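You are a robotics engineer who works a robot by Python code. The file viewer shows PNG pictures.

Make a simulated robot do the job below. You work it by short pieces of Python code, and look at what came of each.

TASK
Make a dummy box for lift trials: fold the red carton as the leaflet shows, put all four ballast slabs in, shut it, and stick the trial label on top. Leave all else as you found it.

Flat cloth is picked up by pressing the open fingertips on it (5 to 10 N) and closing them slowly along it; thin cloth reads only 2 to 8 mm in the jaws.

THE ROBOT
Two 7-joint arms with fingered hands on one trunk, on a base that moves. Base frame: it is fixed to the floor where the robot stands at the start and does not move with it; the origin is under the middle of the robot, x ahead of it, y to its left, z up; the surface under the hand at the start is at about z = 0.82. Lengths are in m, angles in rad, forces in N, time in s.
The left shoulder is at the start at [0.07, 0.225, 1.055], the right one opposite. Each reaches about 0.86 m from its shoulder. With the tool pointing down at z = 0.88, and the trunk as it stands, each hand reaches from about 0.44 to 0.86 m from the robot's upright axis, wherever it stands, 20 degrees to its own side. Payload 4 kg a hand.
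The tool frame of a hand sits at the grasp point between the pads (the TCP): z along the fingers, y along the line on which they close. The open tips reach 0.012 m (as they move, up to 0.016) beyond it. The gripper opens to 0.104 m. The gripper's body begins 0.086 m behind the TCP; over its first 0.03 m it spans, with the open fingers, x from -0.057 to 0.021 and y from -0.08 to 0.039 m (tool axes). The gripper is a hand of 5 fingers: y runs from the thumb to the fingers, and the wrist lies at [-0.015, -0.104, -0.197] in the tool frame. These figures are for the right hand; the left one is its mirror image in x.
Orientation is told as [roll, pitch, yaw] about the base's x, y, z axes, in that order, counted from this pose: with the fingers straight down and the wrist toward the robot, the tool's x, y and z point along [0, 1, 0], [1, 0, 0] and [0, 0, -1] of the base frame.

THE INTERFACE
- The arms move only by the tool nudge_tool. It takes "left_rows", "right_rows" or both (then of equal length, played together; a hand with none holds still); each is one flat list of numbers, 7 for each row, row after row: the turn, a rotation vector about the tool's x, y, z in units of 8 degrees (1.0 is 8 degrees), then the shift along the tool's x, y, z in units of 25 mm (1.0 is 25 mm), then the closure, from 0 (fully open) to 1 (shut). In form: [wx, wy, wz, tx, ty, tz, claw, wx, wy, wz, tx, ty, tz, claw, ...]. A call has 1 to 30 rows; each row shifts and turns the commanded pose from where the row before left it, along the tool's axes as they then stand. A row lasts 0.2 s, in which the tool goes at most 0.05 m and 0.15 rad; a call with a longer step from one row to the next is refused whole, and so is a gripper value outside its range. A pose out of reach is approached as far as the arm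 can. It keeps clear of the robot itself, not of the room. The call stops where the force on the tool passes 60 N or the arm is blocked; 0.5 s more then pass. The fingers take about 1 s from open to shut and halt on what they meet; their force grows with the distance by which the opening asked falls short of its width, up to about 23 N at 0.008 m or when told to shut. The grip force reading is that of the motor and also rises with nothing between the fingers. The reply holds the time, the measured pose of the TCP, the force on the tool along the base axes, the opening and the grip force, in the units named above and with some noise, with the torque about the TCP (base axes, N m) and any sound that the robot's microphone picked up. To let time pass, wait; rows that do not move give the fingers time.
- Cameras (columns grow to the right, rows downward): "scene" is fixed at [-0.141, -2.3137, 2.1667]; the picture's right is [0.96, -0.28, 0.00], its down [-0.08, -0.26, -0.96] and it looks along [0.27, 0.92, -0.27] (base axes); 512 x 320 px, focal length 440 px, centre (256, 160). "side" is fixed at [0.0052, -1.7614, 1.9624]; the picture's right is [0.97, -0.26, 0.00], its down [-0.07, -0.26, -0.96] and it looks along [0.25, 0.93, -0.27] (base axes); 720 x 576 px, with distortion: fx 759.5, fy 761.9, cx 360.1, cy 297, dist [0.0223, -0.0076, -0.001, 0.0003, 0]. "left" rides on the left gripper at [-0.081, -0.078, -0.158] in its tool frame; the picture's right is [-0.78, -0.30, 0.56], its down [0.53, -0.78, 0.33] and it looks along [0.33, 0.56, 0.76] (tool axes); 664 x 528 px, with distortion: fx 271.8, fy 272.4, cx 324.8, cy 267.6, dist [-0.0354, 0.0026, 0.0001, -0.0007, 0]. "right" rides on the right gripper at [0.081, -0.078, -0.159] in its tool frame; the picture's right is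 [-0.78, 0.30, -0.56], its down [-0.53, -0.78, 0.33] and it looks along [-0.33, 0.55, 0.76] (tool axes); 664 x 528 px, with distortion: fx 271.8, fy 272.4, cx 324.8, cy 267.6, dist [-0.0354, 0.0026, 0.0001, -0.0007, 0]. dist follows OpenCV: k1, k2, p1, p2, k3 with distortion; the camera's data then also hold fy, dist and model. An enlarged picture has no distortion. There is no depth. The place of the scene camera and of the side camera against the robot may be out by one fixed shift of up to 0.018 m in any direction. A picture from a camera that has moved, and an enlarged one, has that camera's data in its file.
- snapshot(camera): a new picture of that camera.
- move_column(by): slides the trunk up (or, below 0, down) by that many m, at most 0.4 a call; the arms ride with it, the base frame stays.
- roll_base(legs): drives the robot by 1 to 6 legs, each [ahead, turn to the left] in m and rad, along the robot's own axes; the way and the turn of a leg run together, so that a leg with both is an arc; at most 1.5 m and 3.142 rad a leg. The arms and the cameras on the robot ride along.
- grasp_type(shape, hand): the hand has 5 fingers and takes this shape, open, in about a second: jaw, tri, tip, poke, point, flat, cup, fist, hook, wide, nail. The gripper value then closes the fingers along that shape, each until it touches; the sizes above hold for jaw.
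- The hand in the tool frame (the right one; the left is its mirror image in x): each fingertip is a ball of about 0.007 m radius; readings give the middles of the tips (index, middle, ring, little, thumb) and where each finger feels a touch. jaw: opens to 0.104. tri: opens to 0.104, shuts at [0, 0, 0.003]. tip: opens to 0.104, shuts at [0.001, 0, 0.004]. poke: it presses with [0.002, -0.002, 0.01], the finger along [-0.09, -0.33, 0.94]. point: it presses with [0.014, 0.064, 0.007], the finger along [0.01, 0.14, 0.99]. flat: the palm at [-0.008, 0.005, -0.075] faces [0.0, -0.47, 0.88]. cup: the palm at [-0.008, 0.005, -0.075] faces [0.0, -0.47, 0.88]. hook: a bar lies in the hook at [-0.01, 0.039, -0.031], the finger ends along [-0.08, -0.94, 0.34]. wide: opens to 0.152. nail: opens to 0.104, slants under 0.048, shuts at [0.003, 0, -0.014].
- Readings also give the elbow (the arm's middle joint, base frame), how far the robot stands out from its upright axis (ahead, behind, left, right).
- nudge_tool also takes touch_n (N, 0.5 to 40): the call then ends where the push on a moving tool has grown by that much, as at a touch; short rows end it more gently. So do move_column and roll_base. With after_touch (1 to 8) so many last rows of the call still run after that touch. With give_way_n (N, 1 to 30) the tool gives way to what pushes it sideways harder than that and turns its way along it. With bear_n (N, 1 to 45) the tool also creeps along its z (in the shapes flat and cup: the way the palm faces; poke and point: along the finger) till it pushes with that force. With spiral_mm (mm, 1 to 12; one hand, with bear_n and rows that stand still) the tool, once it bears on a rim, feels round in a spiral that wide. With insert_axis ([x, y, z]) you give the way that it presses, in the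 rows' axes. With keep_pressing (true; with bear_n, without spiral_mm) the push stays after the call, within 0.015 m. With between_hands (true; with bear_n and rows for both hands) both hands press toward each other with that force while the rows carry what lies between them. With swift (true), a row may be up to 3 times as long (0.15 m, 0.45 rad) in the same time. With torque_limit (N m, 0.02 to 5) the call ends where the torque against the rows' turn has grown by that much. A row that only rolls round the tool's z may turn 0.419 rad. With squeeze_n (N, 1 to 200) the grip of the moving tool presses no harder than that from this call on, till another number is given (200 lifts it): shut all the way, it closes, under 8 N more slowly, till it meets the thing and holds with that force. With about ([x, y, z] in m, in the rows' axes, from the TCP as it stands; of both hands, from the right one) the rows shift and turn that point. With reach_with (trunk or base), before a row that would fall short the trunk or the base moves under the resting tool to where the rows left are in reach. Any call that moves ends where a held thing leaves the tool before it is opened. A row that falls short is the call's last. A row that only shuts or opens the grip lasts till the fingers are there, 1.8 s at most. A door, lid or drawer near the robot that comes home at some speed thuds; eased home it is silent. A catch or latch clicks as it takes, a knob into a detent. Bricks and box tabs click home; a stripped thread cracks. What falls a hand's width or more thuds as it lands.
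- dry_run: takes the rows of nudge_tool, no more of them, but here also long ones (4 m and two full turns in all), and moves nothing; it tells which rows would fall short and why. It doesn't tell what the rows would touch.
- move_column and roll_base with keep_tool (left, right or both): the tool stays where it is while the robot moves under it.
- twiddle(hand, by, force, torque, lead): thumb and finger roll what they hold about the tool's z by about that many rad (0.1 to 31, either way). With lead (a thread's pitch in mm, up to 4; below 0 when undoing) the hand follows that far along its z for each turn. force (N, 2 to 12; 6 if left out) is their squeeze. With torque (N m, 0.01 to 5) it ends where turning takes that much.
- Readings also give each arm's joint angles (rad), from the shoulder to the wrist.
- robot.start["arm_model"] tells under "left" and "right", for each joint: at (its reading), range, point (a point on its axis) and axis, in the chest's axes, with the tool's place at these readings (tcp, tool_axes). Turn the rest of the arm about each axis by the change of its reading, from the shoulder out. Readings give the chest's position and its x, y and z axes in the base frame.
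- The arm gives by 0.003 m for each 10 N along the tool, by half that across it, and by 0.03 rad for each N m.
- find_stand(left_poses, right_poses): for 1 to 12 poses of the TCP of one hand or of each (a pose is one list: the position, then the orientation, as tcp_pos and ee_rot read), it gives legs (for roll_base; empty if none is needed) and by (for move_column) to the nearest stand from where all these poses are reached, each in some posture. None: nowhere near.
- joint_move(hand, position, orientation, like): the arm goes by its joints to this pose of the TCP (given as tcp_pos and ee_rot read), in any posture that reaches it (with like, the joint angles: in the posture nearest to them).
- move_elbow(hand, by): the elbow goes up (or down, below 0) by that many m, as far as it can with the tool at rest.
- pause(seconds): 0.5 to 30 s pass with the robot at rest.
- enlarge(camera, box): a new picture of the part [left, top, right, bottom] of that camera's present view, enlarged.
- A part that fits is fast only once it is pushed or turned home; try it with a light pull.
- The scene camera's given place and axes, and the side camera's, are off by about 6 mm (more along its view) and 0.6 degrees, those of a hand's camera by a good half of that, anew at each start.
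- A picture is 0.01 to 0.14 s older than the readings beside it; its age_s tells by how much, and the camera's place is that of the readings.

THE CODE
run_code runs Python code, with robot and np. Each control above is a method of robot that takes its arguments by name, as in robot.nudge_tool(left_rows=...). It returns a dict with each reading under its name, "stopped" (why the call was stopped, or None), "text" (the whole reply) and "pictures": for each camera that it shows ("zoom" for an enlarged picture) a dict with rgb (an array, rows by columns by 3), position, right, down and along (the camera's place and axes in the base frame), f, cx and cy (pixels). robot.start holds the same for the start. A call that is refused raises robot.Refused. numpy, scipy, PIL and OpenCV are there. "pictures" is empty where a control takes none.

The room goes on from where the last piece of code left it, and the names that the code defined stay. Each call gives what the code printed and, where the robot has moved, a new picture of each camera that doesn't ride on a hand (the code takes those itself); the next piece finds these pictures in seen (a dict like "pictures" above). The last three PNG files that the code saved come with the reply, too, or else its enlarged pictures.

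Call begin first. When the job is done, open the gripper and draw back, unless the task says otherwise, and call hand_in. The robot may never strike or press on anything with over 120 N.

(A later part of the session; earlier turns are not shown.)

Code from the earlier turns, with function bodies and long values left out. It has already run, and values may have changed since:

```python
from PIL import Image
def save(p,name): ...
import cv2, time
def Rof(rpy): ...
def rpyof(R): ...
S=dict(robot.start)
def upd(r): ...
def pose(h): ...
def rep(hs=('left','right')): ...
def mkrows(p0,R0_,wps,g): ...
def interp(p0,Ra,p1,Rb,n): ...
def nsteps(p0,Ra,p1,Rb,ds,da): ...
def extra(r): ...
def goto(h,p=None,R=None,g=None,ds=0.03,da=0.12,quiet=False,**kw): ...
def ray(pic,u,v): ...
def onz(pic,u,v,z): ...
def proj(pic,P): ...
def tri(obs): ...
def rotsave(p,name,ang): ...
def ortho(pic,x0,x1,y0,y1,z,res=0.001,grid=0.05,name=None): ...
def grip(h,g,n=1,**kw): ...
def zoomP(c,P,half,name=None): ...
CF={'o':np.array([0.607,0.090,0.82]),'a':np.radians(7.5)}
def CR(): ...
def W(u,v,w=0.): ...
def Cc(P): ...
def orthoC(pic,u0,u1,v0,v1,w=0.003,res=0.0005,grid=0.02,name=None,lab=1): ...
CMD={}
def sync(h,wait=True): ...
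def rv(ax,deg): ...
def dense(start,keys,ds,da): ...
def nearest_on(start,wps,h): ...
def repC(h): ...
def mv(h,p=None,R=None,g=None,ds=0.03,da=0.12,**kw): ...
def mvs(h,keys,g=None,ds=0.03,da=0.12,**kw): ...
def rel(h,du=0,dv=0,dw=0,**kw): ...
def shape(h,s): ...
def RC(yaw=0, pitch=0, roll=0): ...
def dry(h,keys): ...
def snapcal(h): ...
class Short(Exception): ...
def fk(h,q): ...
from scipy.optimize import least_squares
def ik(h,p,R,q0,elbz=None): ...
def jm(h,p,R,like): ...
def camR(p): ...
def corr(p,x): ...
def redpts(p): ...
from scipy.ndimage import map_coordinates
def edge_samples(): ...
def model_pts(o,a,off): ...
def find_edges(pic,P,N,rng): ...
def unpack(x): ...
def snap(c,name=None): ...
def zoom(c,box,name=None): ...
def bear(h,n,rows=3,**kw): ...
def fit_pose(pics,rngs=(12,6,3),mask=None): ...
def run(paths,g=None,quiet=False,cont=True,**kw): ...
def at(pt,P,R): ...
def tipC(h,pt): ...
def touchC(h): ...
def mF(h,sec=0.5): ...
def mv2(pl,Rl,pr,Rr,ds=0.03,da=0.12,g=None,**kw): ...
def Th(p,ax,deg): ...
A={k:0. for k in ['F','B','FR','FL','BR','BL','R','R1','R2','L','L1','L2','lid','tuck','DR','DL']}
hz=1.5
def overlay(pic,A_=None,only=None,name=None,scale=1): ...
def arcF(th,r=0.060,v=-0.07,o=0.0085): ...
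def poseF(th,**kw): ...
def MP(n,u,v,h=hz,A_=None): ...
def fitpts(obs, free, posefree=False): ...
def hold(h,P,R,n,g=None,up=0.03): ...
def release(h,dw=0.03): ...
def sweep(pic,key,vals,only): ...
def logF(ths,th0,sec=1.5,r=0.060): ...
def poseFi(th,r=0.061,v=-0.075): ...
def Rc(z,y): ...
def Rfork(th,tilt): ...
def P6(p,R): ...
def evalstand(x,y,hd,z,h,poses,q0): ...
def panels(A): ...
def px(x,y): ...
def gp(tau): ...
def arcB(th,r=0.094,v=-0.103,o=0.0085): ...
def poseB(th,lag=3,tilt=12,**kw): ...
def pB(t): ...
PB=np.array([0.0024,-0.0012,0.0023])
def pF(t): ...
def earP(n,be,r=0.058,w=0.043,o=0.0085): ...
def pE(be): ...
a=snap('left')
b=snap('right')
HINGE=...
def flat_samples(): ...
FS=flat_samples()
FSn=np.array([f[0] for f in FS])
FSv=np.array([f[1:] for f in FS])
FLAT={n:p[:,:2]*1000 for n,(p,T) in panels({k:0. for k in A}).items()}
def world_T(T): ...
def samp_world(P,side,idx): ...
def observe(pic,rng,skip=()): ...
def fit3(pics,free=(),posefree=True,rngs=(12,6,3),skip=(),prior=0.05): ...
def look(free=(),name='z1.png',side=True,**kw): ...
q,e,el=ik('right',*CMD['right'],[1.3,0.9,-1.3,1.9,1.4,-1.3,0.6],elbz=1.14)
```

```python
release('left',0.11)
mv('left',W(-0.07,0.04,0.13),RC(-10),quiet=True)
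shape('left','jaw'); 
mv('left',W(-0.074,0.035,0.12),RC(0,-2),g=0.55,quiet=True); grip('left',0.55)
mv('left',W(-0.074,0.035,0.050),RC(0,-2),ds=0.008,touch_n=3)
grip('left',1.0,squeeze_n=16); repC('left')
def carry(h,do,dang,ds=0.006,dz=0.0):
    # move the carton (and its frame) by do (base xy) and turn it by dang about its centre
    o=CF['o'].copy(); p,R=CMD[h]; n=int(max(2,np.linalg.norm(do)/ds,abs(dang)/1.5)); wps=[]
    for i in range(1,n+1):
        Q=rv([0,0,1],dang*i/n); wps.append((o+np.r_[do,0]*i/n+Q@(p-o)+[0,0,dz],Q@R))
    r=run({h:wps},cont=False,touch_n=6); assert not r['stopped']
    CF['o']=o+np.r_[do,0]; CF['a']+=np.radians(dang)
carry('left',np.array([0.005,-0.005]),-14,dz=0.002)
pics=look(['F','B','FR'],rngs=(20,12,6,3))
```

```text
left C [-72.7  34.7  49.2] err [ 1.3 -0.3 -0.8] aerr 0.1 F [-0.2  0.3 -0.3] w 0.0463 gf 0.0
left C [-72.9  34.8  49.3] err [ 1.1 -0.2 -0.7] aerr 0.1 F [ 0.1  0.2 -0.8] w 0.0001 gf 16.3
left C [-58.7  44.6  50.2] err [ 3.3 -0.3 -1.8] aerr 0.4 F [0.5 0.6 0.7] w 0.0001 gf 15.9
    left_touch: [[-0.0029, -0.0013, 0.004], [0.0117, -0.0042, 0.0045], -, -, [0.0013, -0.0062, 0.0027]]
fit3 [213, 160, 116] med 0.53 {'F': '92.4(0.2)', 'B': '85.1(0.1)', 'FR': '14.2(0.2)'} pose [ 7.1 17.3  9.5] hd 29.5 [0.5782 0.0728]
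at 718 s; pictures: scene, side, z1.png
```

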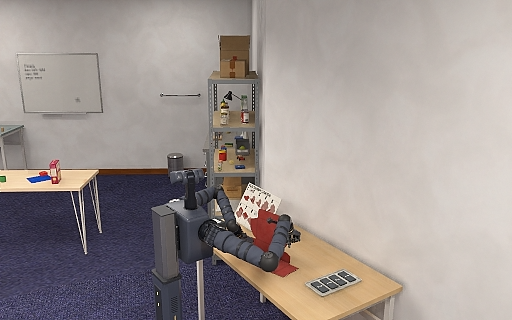

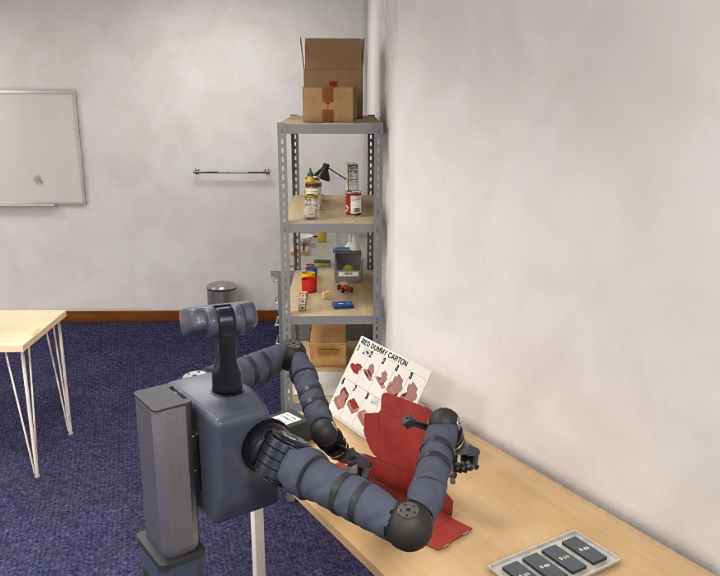

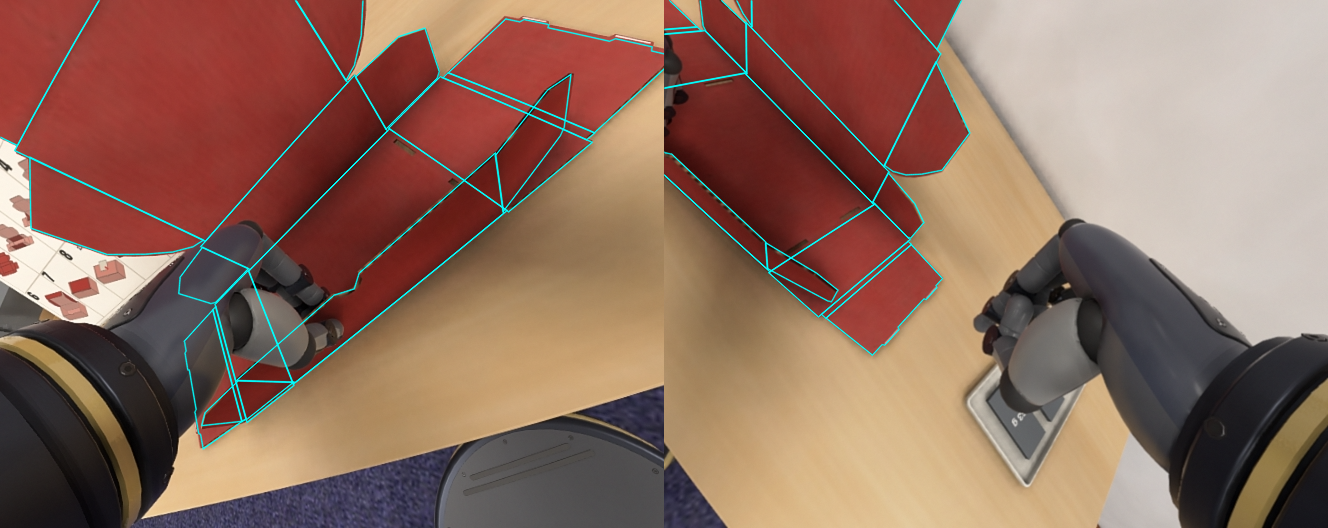

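```python
pc=Cc(CMD['left'][0]); print(pc,tipC('left',[0,0,0]))
e=Cc(pose('left')[0])-pc
mv('left',W(pc[0],pc[1],pc[2]),RC(0,0),ds=0.004,da=0.04,squeeze_n=23,cont=False,quiet=True)
mv('left',W(pc[0],pc[1],pc[2]-0.008),RC(0,0),ds=0.002,touch_n=5,cont=False)
bear('left',8,rows=4)
pc=Cc(CMD['left'][0])
mv('left',W(-0.0805,pc[1],pc[2]),RC(0,4),ds=0.002,cont=False)
def RE(be): 
    return RC(np.interp(be,[0,30,90,117],[-50,-45,0,10]),10,np.interp(be,[0,60,117],[25,25,15]))
print('lean check (tool z in C)',RE(0)[:,2]@CR(),'x',RE(0)[:,0]@CR())
def pE(be):
    R=RE(be); return at(PB,earP('FR',be,r=0.062,w=np.interp(be,[50,90],[0.020,0.040])),R),R
p,R=pE(-2)
keys=[(p+[0,0,0.09],R),(p,R)]
dry('right',keys+[pE(t) for t in (30,60,90,117)])
pics=look(['F','B','FR'])
```

```text
[-0.0771  0.0308  0.052 ] [-74.   30.5  50.2]
left C [-73.5  31.3  49.6] err [3.6 0.6 0. ] aerr 0.5 F [ 0.4 -0.1  0.3] w 0.0001 gf 22.8
    left_touch: [[-0.0068, -0.0024, 0.0038], [0.0087, -0.0025, 0.0036], [0.0268, -0.0041, -0.0006], -, [0.0006, -0.0045, 0.0032]] | stopped in row 4 (left hand): the force on the tool changed by as much as was asked; ~
left C [-73.3  29.5  48.9] err [ 3.8 -1.2  2.4] aerr 0.5 F [0.2 1.  8.8] w 0.0001 gf 22.8
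    left_mean force: [-0.41, 0.33, 6.3] | left_touch: [[-0.0062, -0.0018, 0.0047], [0.011, -0.0028, 0.0027], [0.0276, -0.0035, -0.0009], -, [-0.0001, -0.0049, 0.0022]] | right_mean force: [-0.36, 0.19, -0.02] | left joints allow a turn about the tool's z of: [1.571, -1.047]
left C [-77.8  30.   49.5] err [ 2.7 -0.8  3. ] aerr 0.4 F [-0.2  1.7  6.8] w 0.0001 gf 23.0
    left_touch: [[-0.0067, -0.0024, 0.0037], [0.011, -0.0024, 0.004], [0.027, -0.0044, -0.0007], -, [0.0004, -0.0051, 0.003]]
lean check (tool z in C) [ 0.4249  0.1511 -0.8925] x [0.6471 0.6388 0.4162]
right hand would fall short: row 2 (row 2: joint 4 at its end (1 is at the shoulder); short by 0.029 m and 0.227 rad; another posture of the arm reaches the last pose; with reach_with the robot looks for a place from which the rows are in reach)
right fingertips at the last pose, as now bent (base frame): [[0.608, -0.016, 0.861], [0.616, -0.04, 0.904], [0.624, -0.057, 0.907], [0.63, -0.069, 0.91], [0.606, -0.028, 0.902]]
fit3 [193, 167, 125] med 0.54 {'F': '87.6(0.2)', 'B': '84.9(0.2)', 'FR': '-1.0(0.3)'} pose [1.8 3.8 5.2] hd 34.6 [0.5779 0.077 ]
at 723 s; pictures: scene, side, z1.png
```

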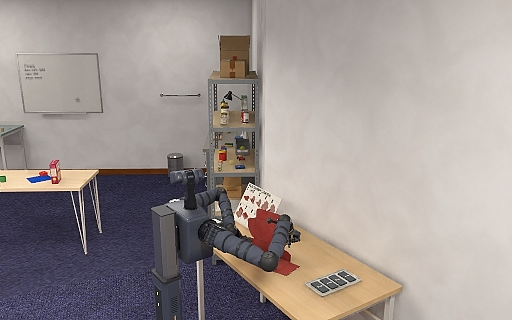

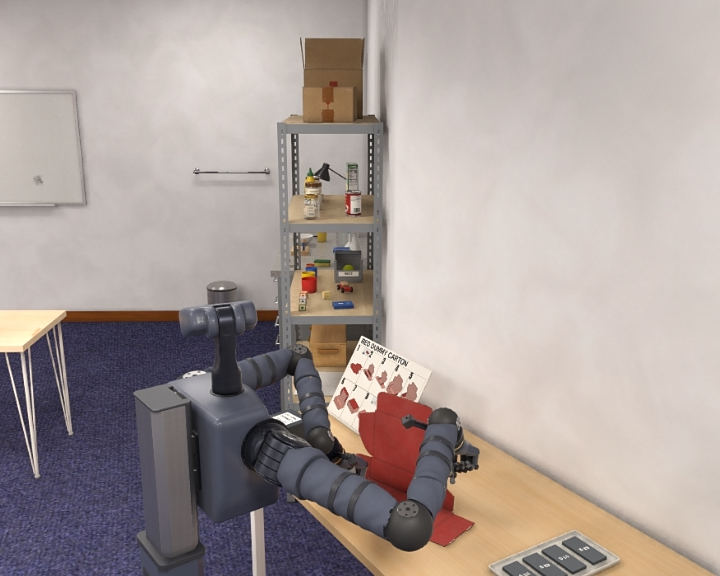

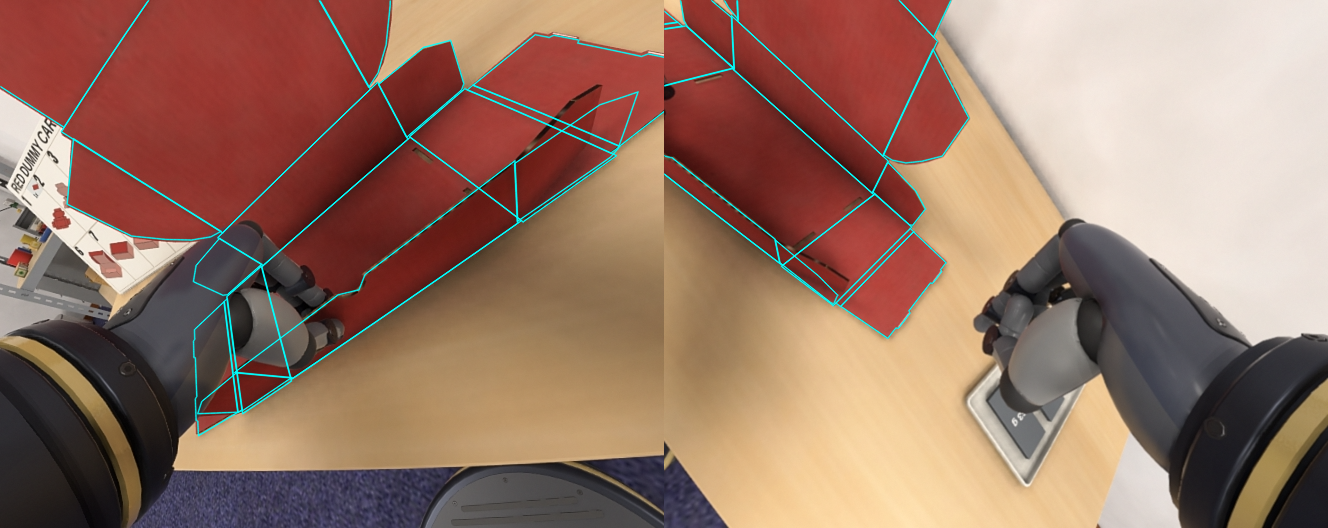

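```python
A['FR']=14
R=RC(50,15)
def pE(be): return at(PB,earP('FR',be,r=0.058,w=0.042,o=0.010),R),R
p,_=pE(-4)
keys=[(p+[0,0,0.07],R),(p,R)]
r=dry('right',keys+[pE(t) for t in (30,60,90,117)]); assert 'every row' in r['text']
mvs('right',keys[:1],quiet=True); r=mvs('right',keys[1:],ds=0.006,touch_n=4,quiet=True); assert not r['stopped']
def arcrun(h,fn,b0,bs,tn=4,n=6,log=True):
    for be in bs:
        r=mvs(h,[fn(t) for t in np.linspace(b0,be,n)[1:]],ds=0.004,da=0.05,touch_n=tn,quiet=True); b0=be
        F=mF(h,0.7)
        if log: print(be,F,touchC(h),r['stopped'] and 'STOP')
        if r['stopped'] or np.linalg.norm(F)>tn+0.5: print('halted at',be); return False
    return True
ok=arcrun('right',pE,-4,[30,60,90])
A['FR']=90 if ok else 30
pics=look(['F','FR'])
```

```text
every row is in reach
right fingertips at the last pose, as now bent (base frame): [[0.615, -0.013, 0.862], [0.626, -0.028, 0.909], [0.641, -0.035, 0.916], [0.653, -0.04, 0.922], [0.611, -0.026, 0.903]]
30 [-0.44 -0.78  0.52] right_touch: [[0.0018, 0.0155, -0.0158], -, -, -, -] None
60 [-0.17 -0.46 -0.13] right_touch: [[0.0056, 0.0161, -0.0157], -, -, -, -] None
90 [-0.11 -0.88  0.21] right_touch: [[0.0083, 0.0089, -0.0158], -, -, -, -] None
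fit3 [159, 147, 144] med 0.60 {'F': '86.2(0.2)', 'FR': '90.9(0.4)'} pose [ 0.1  0.2 -0. ] hd 34.6 [0.5778 0.0772]
at 739 s; pictures: scene, side, z1.png
```

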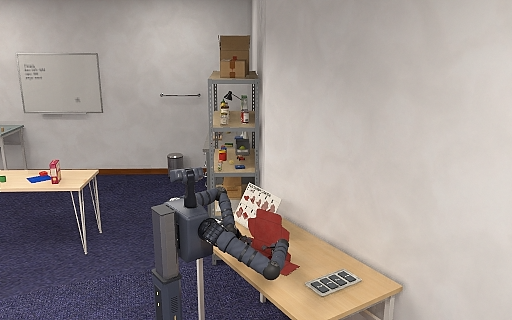

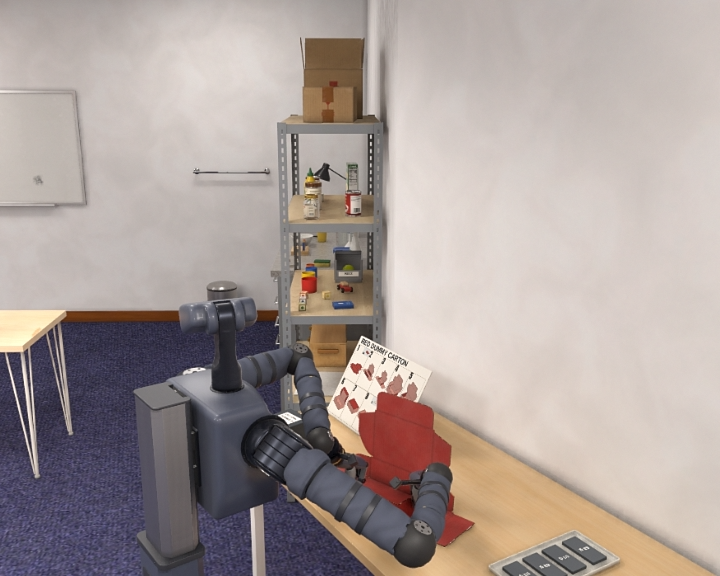

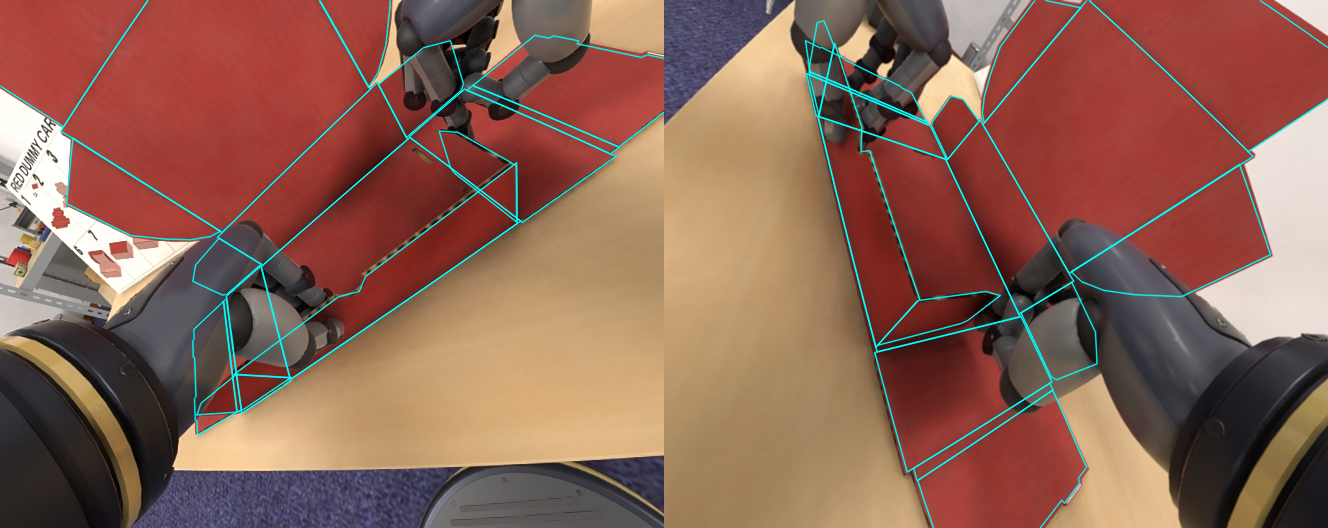

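```python
ok=arcrun('right',pE,90,[116]); mF('right',3); A['FR']=116
pics=look(['FR'],posefree=False)
arcrun('right',pE,116,[68]); A['FR']=90
pics=look(['FR'],posefree=False)
```

```text
116 [ 0.14 -0.67 -0.16] right_touch: [[0.0088, 0.0093, -0.0131], -, -, -, -] None
fit3 [158, 141, 152] med 0.68 {'FR': '114.2(0.4)'} pose [0. 0. 0.] hd 34.6 [0.5778 0.0772]
68 [-0.09 -0.   -0.09] - None
fit3 [156, 163, 140] med 0.60 {'FR': '87.4(0.3)'} pose [0. 0. 0.] hd 34.6 [0.5778 0.0772]
at 750 s; pictures: scene, side, z1.png
```

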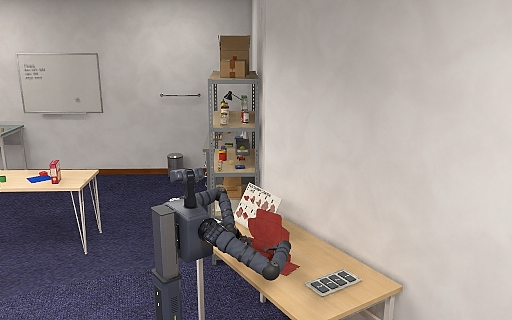

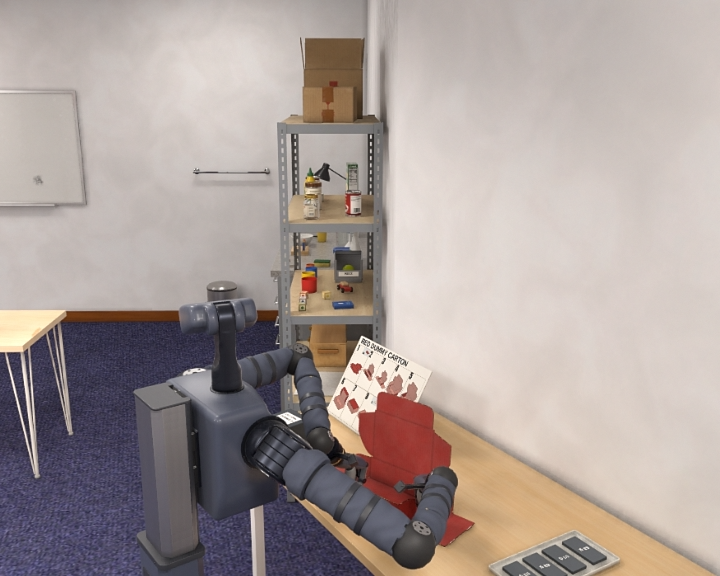

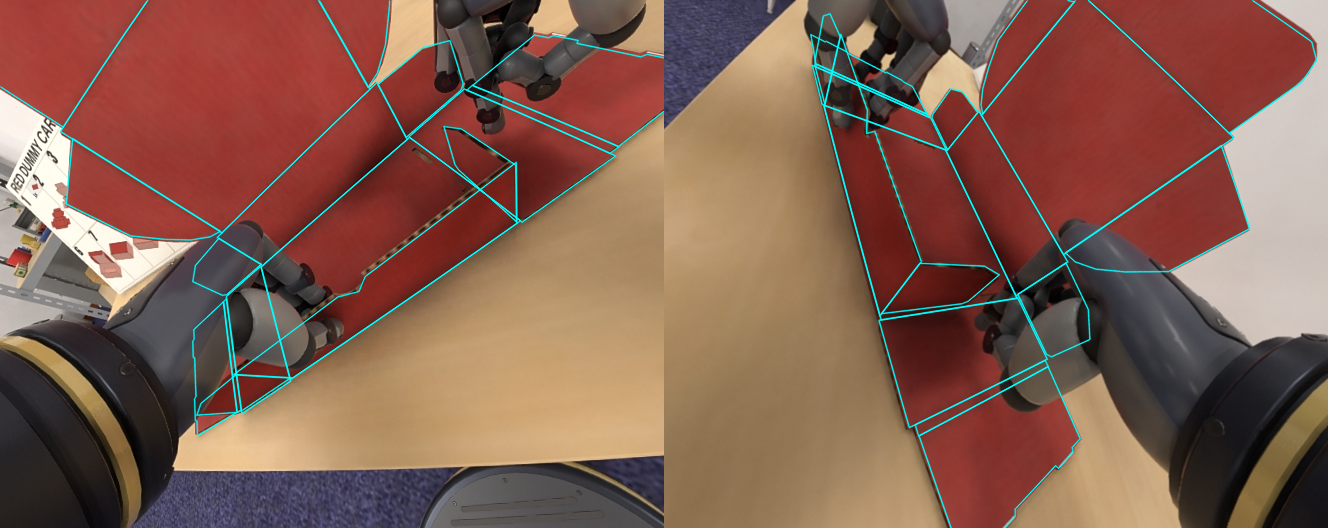

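```python
def pEB(be):
    R=RC(0,0,np.interp(be,[0,60,117],[30,30,20])); return at(PB,earP('BR',be,r=0.062,w=np.interp(be,[45,80],[0.022,0.046]),o=0.009)+CR()@np.array([0.002,0,0]),R),R
p,R=pEB(-12)
keys=[(at(PB,W(-0.01,-0.20,0.10),R),R),(p+CR()@np.array([0,-0.06,0.05]),R),(p+CR()@np.array([0,-0.05,0.0]),R),(p,R)]
r=dry('right',keys+[pEB(t) for t in (30,60,90,117)]); assert 'every row' in r['text']
r=mvs('right',keys,ds=0.012,touch_n=4,quiet=True); assert not r['stopped']
ok=arcrun('right',pEB,-12,[15,35,60,90])
A['BR']=90 if ok else 20
pics=look(['B','BR','lid','DR'])
```

```text
every row is in reach
right fingertips at the last pose, as now bent (base frame): [[0.648, 0.013, 0.866], [0.661, -0.012, 0.909], [0.667, -0.029, 0.911], [0.673, -0.041, 0.913], [0.651, 0.002, 0.908]]
15 [ 0.7  -0.12  0.07] right_touch: [[0.0029, -0.003, 0.0039], -, -, -, -] None
35 [ 0.47 -0.83 -0.14] right_touch: [[0.0052, -0.0017, 0.0057], -, -, -, -] None
60 [ 0.32 -0.63 -0.18] right_touch: [[0.0072, -0.0021, 0.0061], -, -, -, -] None
90 [ 0.29 -0.62 -0.16] right_touch: [[0.0078, 0.0001, 0.0062], -, -, -, -] None
fit3 [194, 99, 129] med 0.76 {'B': '84.7(0.5)', 'BR': '87.7(0.2)', 'lid': '-2.5(0.7)', 'DR': '7.9(3.3)'} pose [2.7 2.8 1. ] hd 35.7 [0.5785 0.081 ]
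at 776 s; pictures: scene, side, z1.png
```

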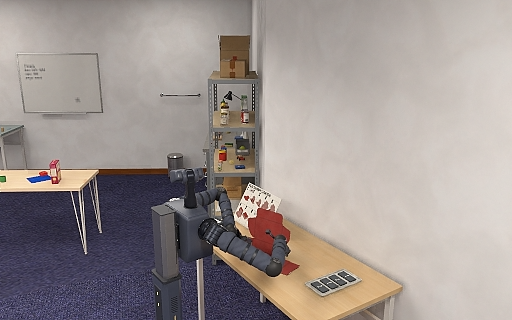

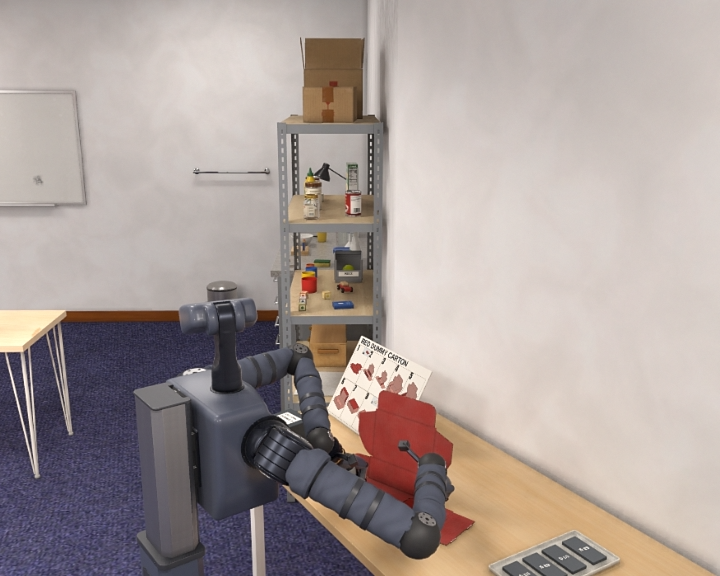

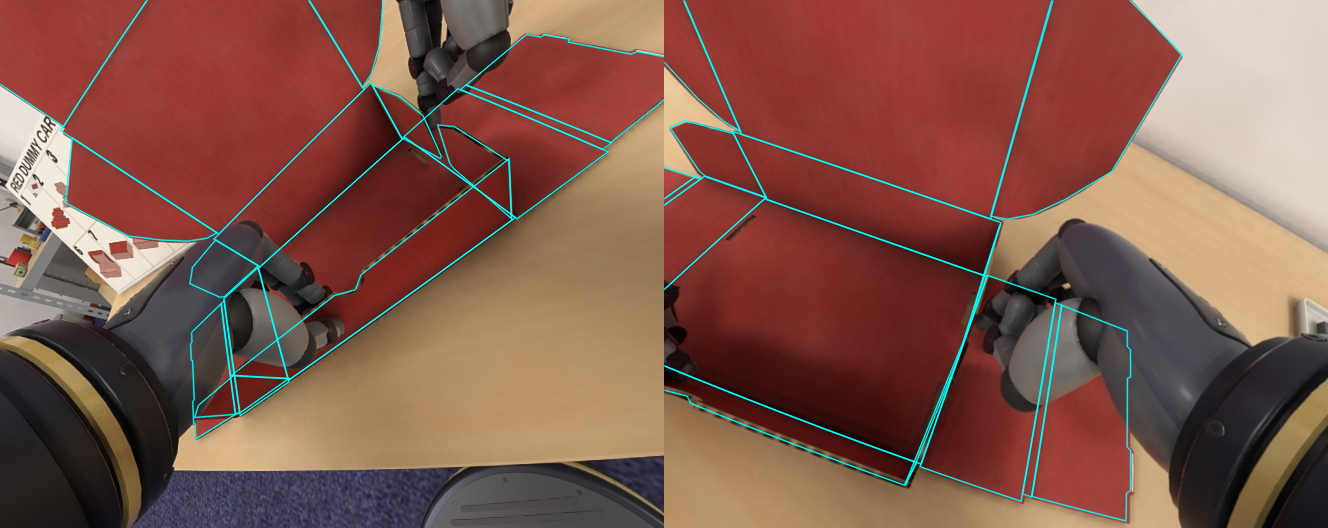

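```python
ok=arcrun('right',pEB,90,[118]); mF('right',3); A['BR']=115
pics=look(['BR'])
arcrun('right',pEB,118,[72])
mv('right',W(-0.02,-0.20,0.14),RC(25,5),ds=0.015,quiet=True)
A['BR']=88
pics=look(['BR','FR','B','F','lid','DR'])
```

```text
118 [-0.61 -0.24  0.02] right_touch: [[0.0065, 0.0042, 0.0065], -, -, -, -] None
fit3 [189, 83, 135] med 0.80 {'BR': '114.8(0.6)'} pose [-0.8 -1.7  0.2] hd 35.9 [0.5788 0.0792]
72 [ 0.03  0.03 -0.22] - None
fit3 [208, 198, 105] med 0.50 {'BR': '90.0(0.2)', 'FR': '86.7(0.3)', 'B': '82.0(0.6)', 'F': '88.0(0.2)', 'lid': '-0.5(0.8)', 'DR': '-0.8(2.4)'} pose [-1.4  1.6 -0.1] hd 35.8 [0.5768 0.0797]
at 789 s; pictures: scene, side, z1.png
```

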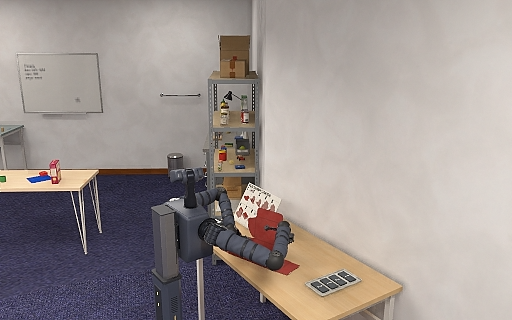

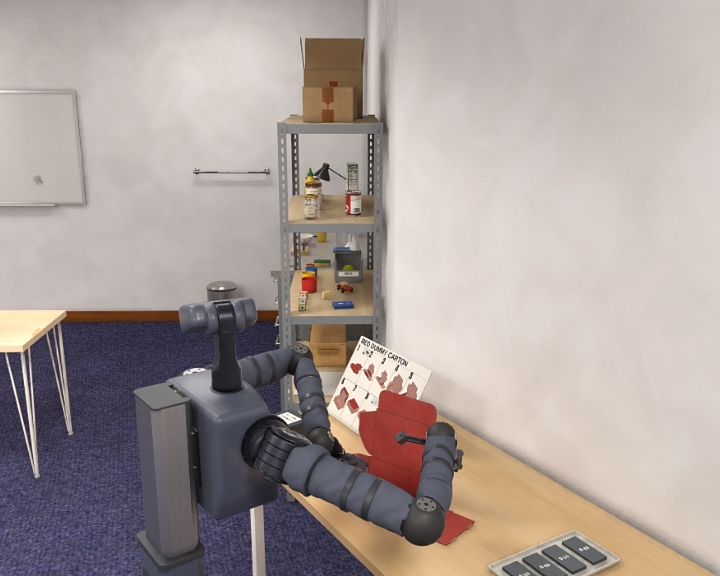

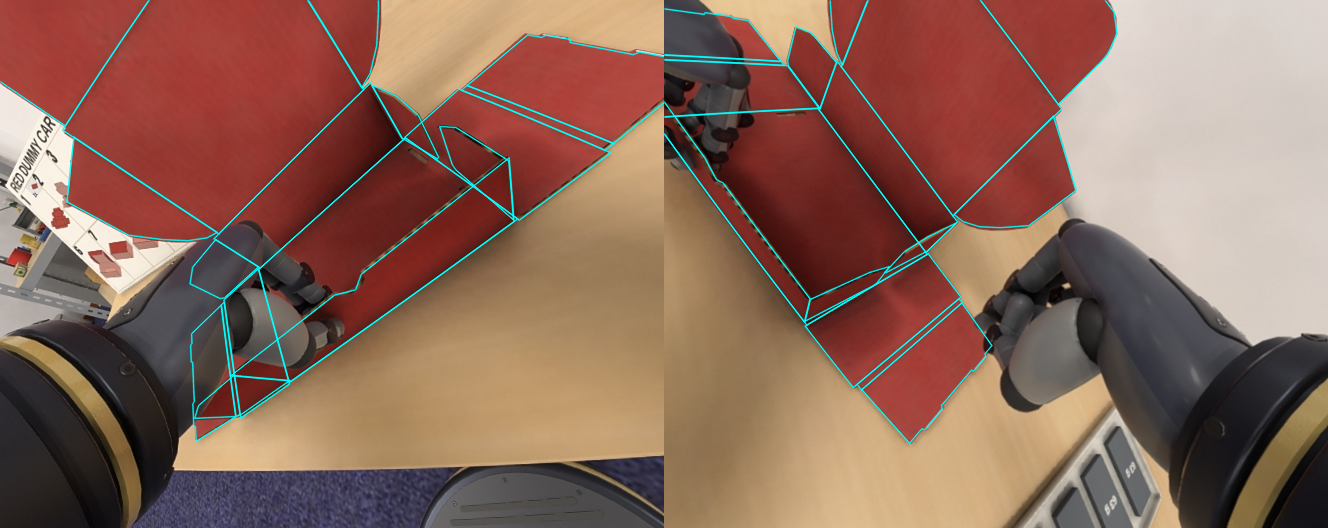

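```python
rel('left',dw=0.003,quiet=True,cont=True)
grip('left',0.6); rel('left',dw=0.08,ds=0.01,quiet=True); sync('left')
mv('left',W(-0.08,0.22,0.15),RC(-35,5),quiet=True)
shape('right','jaw'); grip('right',0.55); sync('right')
A['F']=92
pics=look(['BR','FR','B','F'])
u0=-0.0765-0.047*np.cos(np.radians(A['F']))
mv('right',W(u0,-0.035,0.12),RC(3,-1),quiet=True)
r=mv('right',W(u0,-0.035,0.050),RC(3,-1),ds=0.008,touch_n=3); assert not r['stopped']
grip('right',1.0,squeeze_n=23); repC('right')
carry('right',np.array([0.006,-0.025]),-9,dz=0.001)
pics=look(['F','B'],rngs=(25,15,8,3))
```

```text
left C [-79.3 128.4 137.6] err [-1.2 -0.2 -1.8] aerr 0.4 F [-0.   0.3  0.7] w 0.0402 gf 0.0
    left hand out of reach, approached as far as the arm can: row 4 (row 4: joint 4 at its end (1 is at the shoulder); short by 0.012 m and 0.035 rad)
Traceback (most recent call last):
  File "code71", line 3, in <module>
    mv('left',W(-0.08,0.22,0.15),RC(-35,5),quiet=True)
    ~~^^^^^^^^^^^^^^^^^^^^^^^^^^^^^^^^^^^^^^^^^^^^^^^^
  File "code11", line 47, in mv
    return run({h:dense(CMD[h],[(p,R)],ds,da)},g={h:GR[h] if g is None else g},**kw)
  File "code23", line 28, in run
    if bad: raise Short(r['stopped'] or 'short')
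            ^^^^^^^^^^^^^^^^^^^^^^^^^^^^^^^^^^^^
Short: short
at 795 s; pictures: scene, side
```

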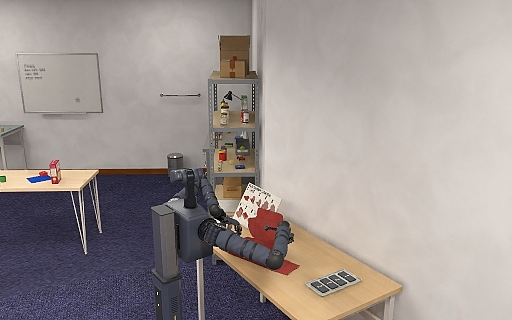

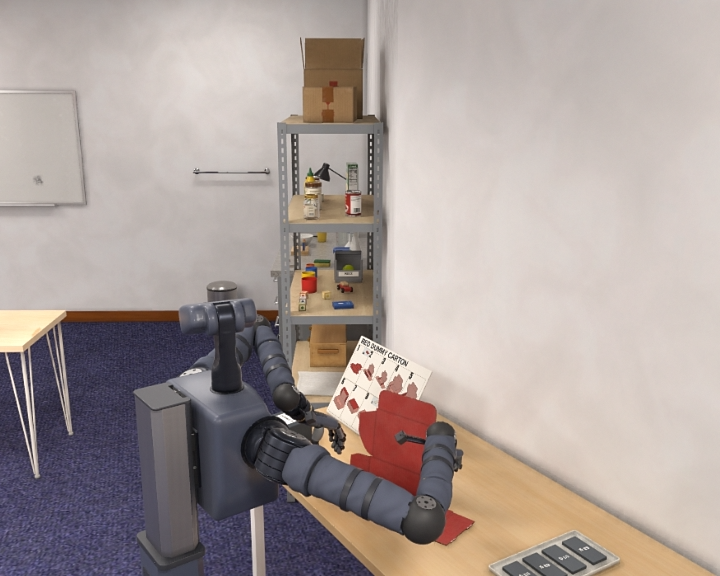

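```python
r=upd(robot.roll_base(legs=[[-0.07,0]])); print(extra(r),S['robot x, y, heading']); sync('left');sync('right')
mv('left',W(-0.05,0.24,0.15),RC(-45,0),quiet=True)
shape('right','jaw'); grip('right',0.55)
mv('right',W(-0.05,-0.16,0.14),RC(20,0),quiet=True)
A['F']=92
pics=look(['BR','FR','B','F'])
u0=-0.0765-0.047*np.cos(np.radians(A['F']))
mv('right',W(u0,-0.035,0.12),RC(3,-1),quiet=True)
r=mv('right',W(u0,-0.035,0.050),RC(3,-1),ds=0.008,touch_n=3); assert not r['stopped']
grip('right',1.0,squeeze_n=23); repC('right')
carry('right',np.array([0.006,-0.025]),-9,dz=0.001)
pics=look(['F','B'],rngs=(25,15,8,3))
```

```text
[0.0342, -0.1069, 0.368]
fit3 [277, 184, 177] med 0.52 {'BR': '89.8(0.7)', 'FR': '88.3(1.0)', 'B': '82.0(0.1)', 'F': '87.4(0.2)'} pose [-0.2 -1.2 -0. ] hd 35.7 [0.5773 0.0786]
right C [-78.1 -35.9  49.3] err [ 0.5 -0.9 -0.7] aerr 0.2 F [ 0.7 -0.4 -0.5] w 0.0467 gf 0.0
right C [-78.  -36.   49.4] err [ 0.6 -1.  -0.6] aerr 0.1 F [ 0.4 -0.3  0.3] w 0.0 gf 22.9
right C [-93.  -46.6  50.9] err [-0.2 -0.5 -0.1] aerr 0.2 F [-0.6 -0.5 -0.8] w 0.0 gf 23.4
    right_touch: [[0.0083, -0.0011, 0.0034], [-0.0099, -0.004, 0.0039], [-0.0271, -0.0036, 0.0004], -, [0.0006, -0.0039, 0.003]]
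fit3 [181, 157, 180] med 0.52 {'F': '89.2(0.2)', 'B': '82.1(0.1)'} pose [-0.5 -2.8 -3.1] hd 23.6 [0.5841 0.0509]
at 813 s; pictures: scene, side, z1.png
```

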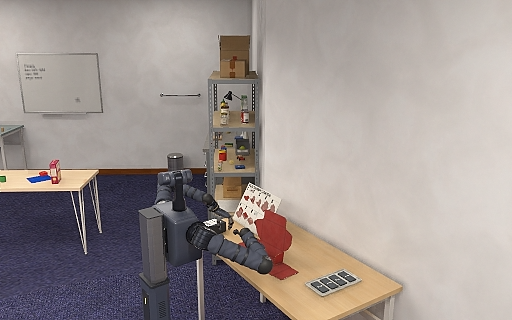

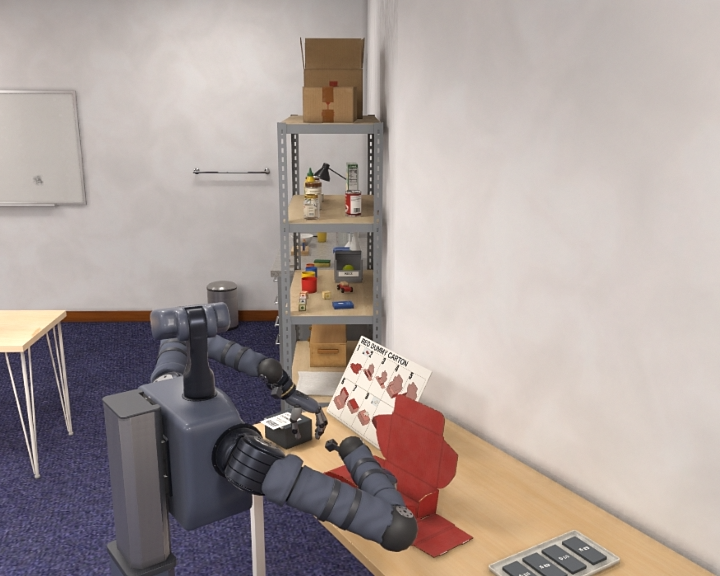

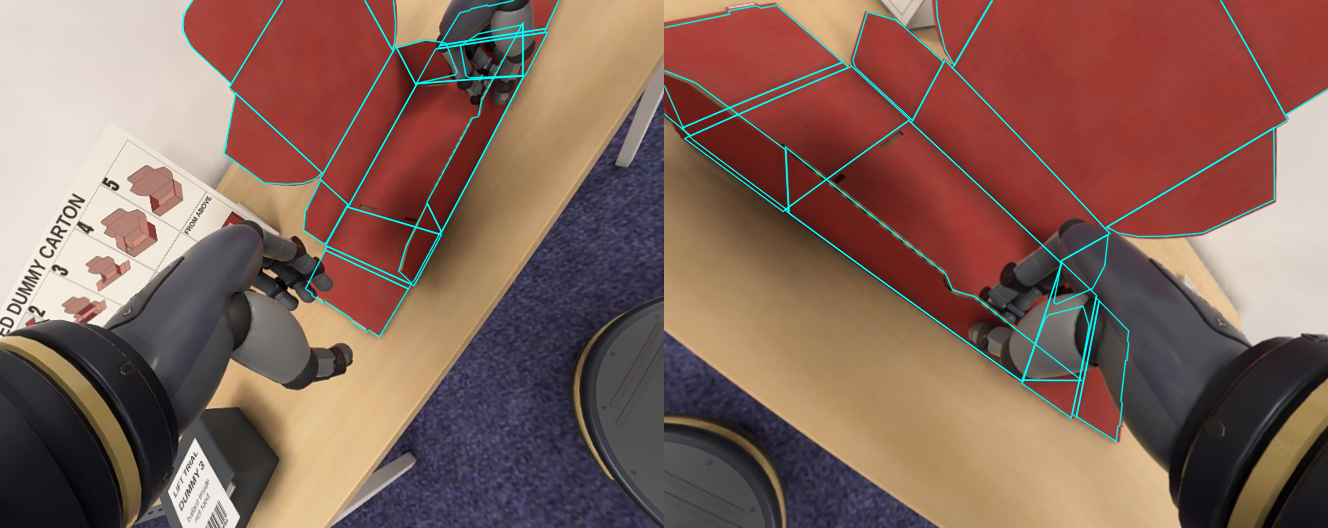

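```python
def pressdown(h,n=8):
    mv(h,CMD[h][0]+[0,0,-0.008],None,ds=0.002,touch_n=5,cont=False,quiet=True); bear(h,n,rows=4)
pressdown('right')
shape('left','poke'); grip('left',0); print(S['left_fingertips'][0])
PBL=PB*[-1,1,1]
R=RC(-50,15)
def pE(be): return at(PBL,earP('FL',be,r=0.058,w=0.042,o=0.010),R),R
p,_=pE(-14)
keys=[(p+[0,0,0.07],R),(p,R)]
r=dry('left',keys+[pE(t) for t in (30,60,90,117)]); assert 'every row' in r['text']
mvs('left',keys[:1],quiet=True); r=mvs('left',keys[1:],ds=0.006,touch_n=4,quiet=True); assert not r['stopped']
ok=arcrun('left',pE,-14,[10,30,60,90,117])
if ok:
    mF('left',3); arcrun('left',pE,117,[68]); A['FL']=88
pics=look(['F','FL'])
```

```text
right C [-75.7 -36.1  48.2] err [0.5 0.3 2.4] aerr 0.5 F [-0.1  0.1  7.5] w 0.0 gf 23.5
    left_mean force: [-0.03, 0.1, -0.07] | right_mean force: [-0.13, 0.0, 5.83] | right_touch: [[0.0075, -0.0015, 0.0041], [-0.0101, -0.0034, 0.0037], [-0.0263, -0.0049, -0.0002], -, [0.001, -0.0052, 0.0031]] | right joints allow a turn about the tool's z of: [1.92, -3.84]
[-0.0019, 0.0007, 0.0029]
every row is in reach
left fingertips at the last pose, as now bent (base frame): [[0.53, 0.129, 0.861], [0.52, 0.146, 0.908], [0.522, 0.163, 0.915], [0.524, 0.176, 0.921], [0.515, 0.132, 0.902]]
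10 [-0.88  0.29 -0.02] left_touch: [[0.0038, 0.0071, 0.0021], -, -, -, -] None
30 [-1.32  0.51 -0.7 ] left_touch: [[-0.0012, 0.0151, -0.0157], -, -, -, -] None
60 [-0.66  0.99 -0.1 ] left_touch: [[-0.0052, 0.0155, -0.016], -, -, -, -] None
90 [0.   0.58 0.21] left_touch: [[-0.0075, 0.0122, -0.0161], -, -, -, -] None
117 [-0.05  0.9   0.32] left_touch: [[-0.0099, 0.0093, -0.0143], -, -, -, -] None
68 [ 0.46 -0.    0.07] - None
fit3 [203, 131, 185] med 0.49 {'F': '89.8(0.1)', 'FL': '85.5(0.5)'} pose [ 0.3 -2.5 -1.1] hd 22.5 [0.5854 0.0486]
at 848 s; pictures: scene, side, z1.png
```

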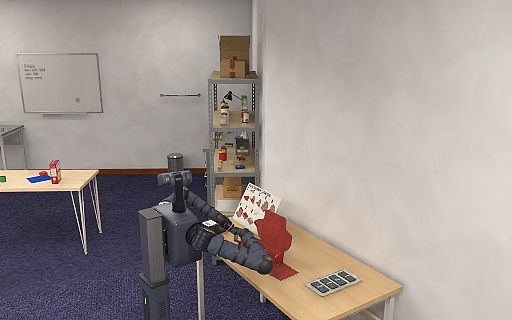

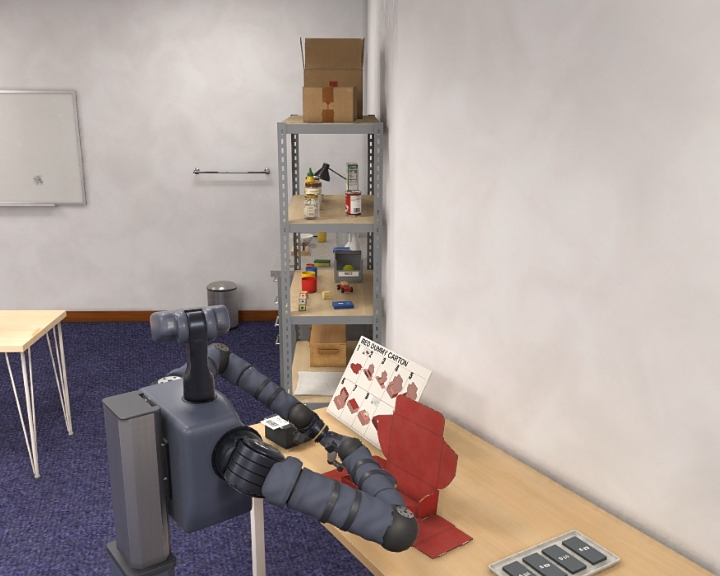

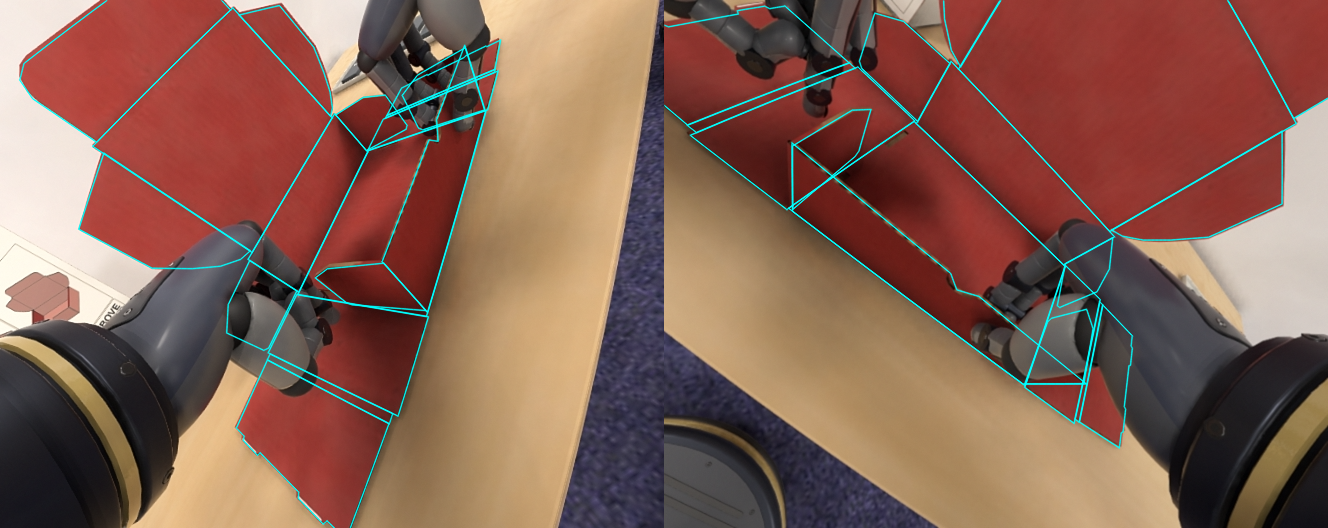

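```python
ok=arcrun('left',pE,68,[119],log=False); mF('left',3); arcrun('left',pE,119,[72],log=False)
def pEB(be):
    R=RC(0,0,-np.interp(be,[0,60,117],[30,30,20])); return at(PBL,earP('BL',be,r=0.062,w=np.interp(be,[45,80],[0.022,0.046]),o=0.009)+CR()@np.array([0.003,0,0]),R),R
p,R=pEB(-14)
keys=[(CMD['left'][0]+CR()@np.array([0,0.03,0.06]),CMD['left'][1]),(at(PBL,W(-0.0,0.21,0.10),R),R),(p+CR()@np.array([0,0.05,0.05]),R),(p+CR()@np.array([0,0.04,0.0]),R),(p,R)]
r=dry('left',keys+[pEB(t) for t in (30,60,90,117)]); assert 'every row' in r['text']
r=mvs('left',keys,ds=0.012,touch_n=3,quiet=True); assert not r['stopped']
ok=arcrun('left',pEB,-14,[15,35,60,90,118])
if ok:
    mF('left',3); arcrun('left',pEB,118,[72]); A['BL']=88
    mv('left',W(-0.02,0.20,0.14),RC(-30,5),ds=0.015,quiet=True)
pics=look(['F','FL','BL','B','BR','FR'])
```

```text
every row is in reach
left fingertips at the last pose, as now bent (base frame): [[0.571, 0.142, 0.864], [0.557, 0.166, 0.907], [0.546, 0.181, 0.909], [0.539, 0.193, 0.912], [0.563, 0.151, 0.907]]
15 [-0.2  -0.   -0.03] - None
35 [ 0.7   0.87 -0.72] left_touch: [[-0.0055, -0.0061, 0.0044], -, -, -, -] None
60 [ 0.23  0.97 -0.29] left_touch: [[-0.0049, -0.0002, 0.0055], -, -, -, -] None
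90 [-0.26  0.66  0.17] left_touch: [[-0.0068, 0.0036, 0.0063], -, -, -, -] None
118 [-0.21  0.8  -0.16] left_touch: [[-0.0052, 0.0073, 0.0102], -, -, -, -] None
72 [-0.01  0.02  0.16] - None
fit3 [181, 143, 187] med 0.59 {'F': '89.1(0.2)', 'FL': '93.5(1.1)', 'BL': '89.8(0.3)', 'B': '83.1(0.1)', 'BR': '89.5(0.6)', 'FR': '56.5(4.4)'} pose [-1.6 -0.5 -0.2] hd 22.3 [0.584  0.0476]
at 898 s; pictures: scene, side, z1.png
```

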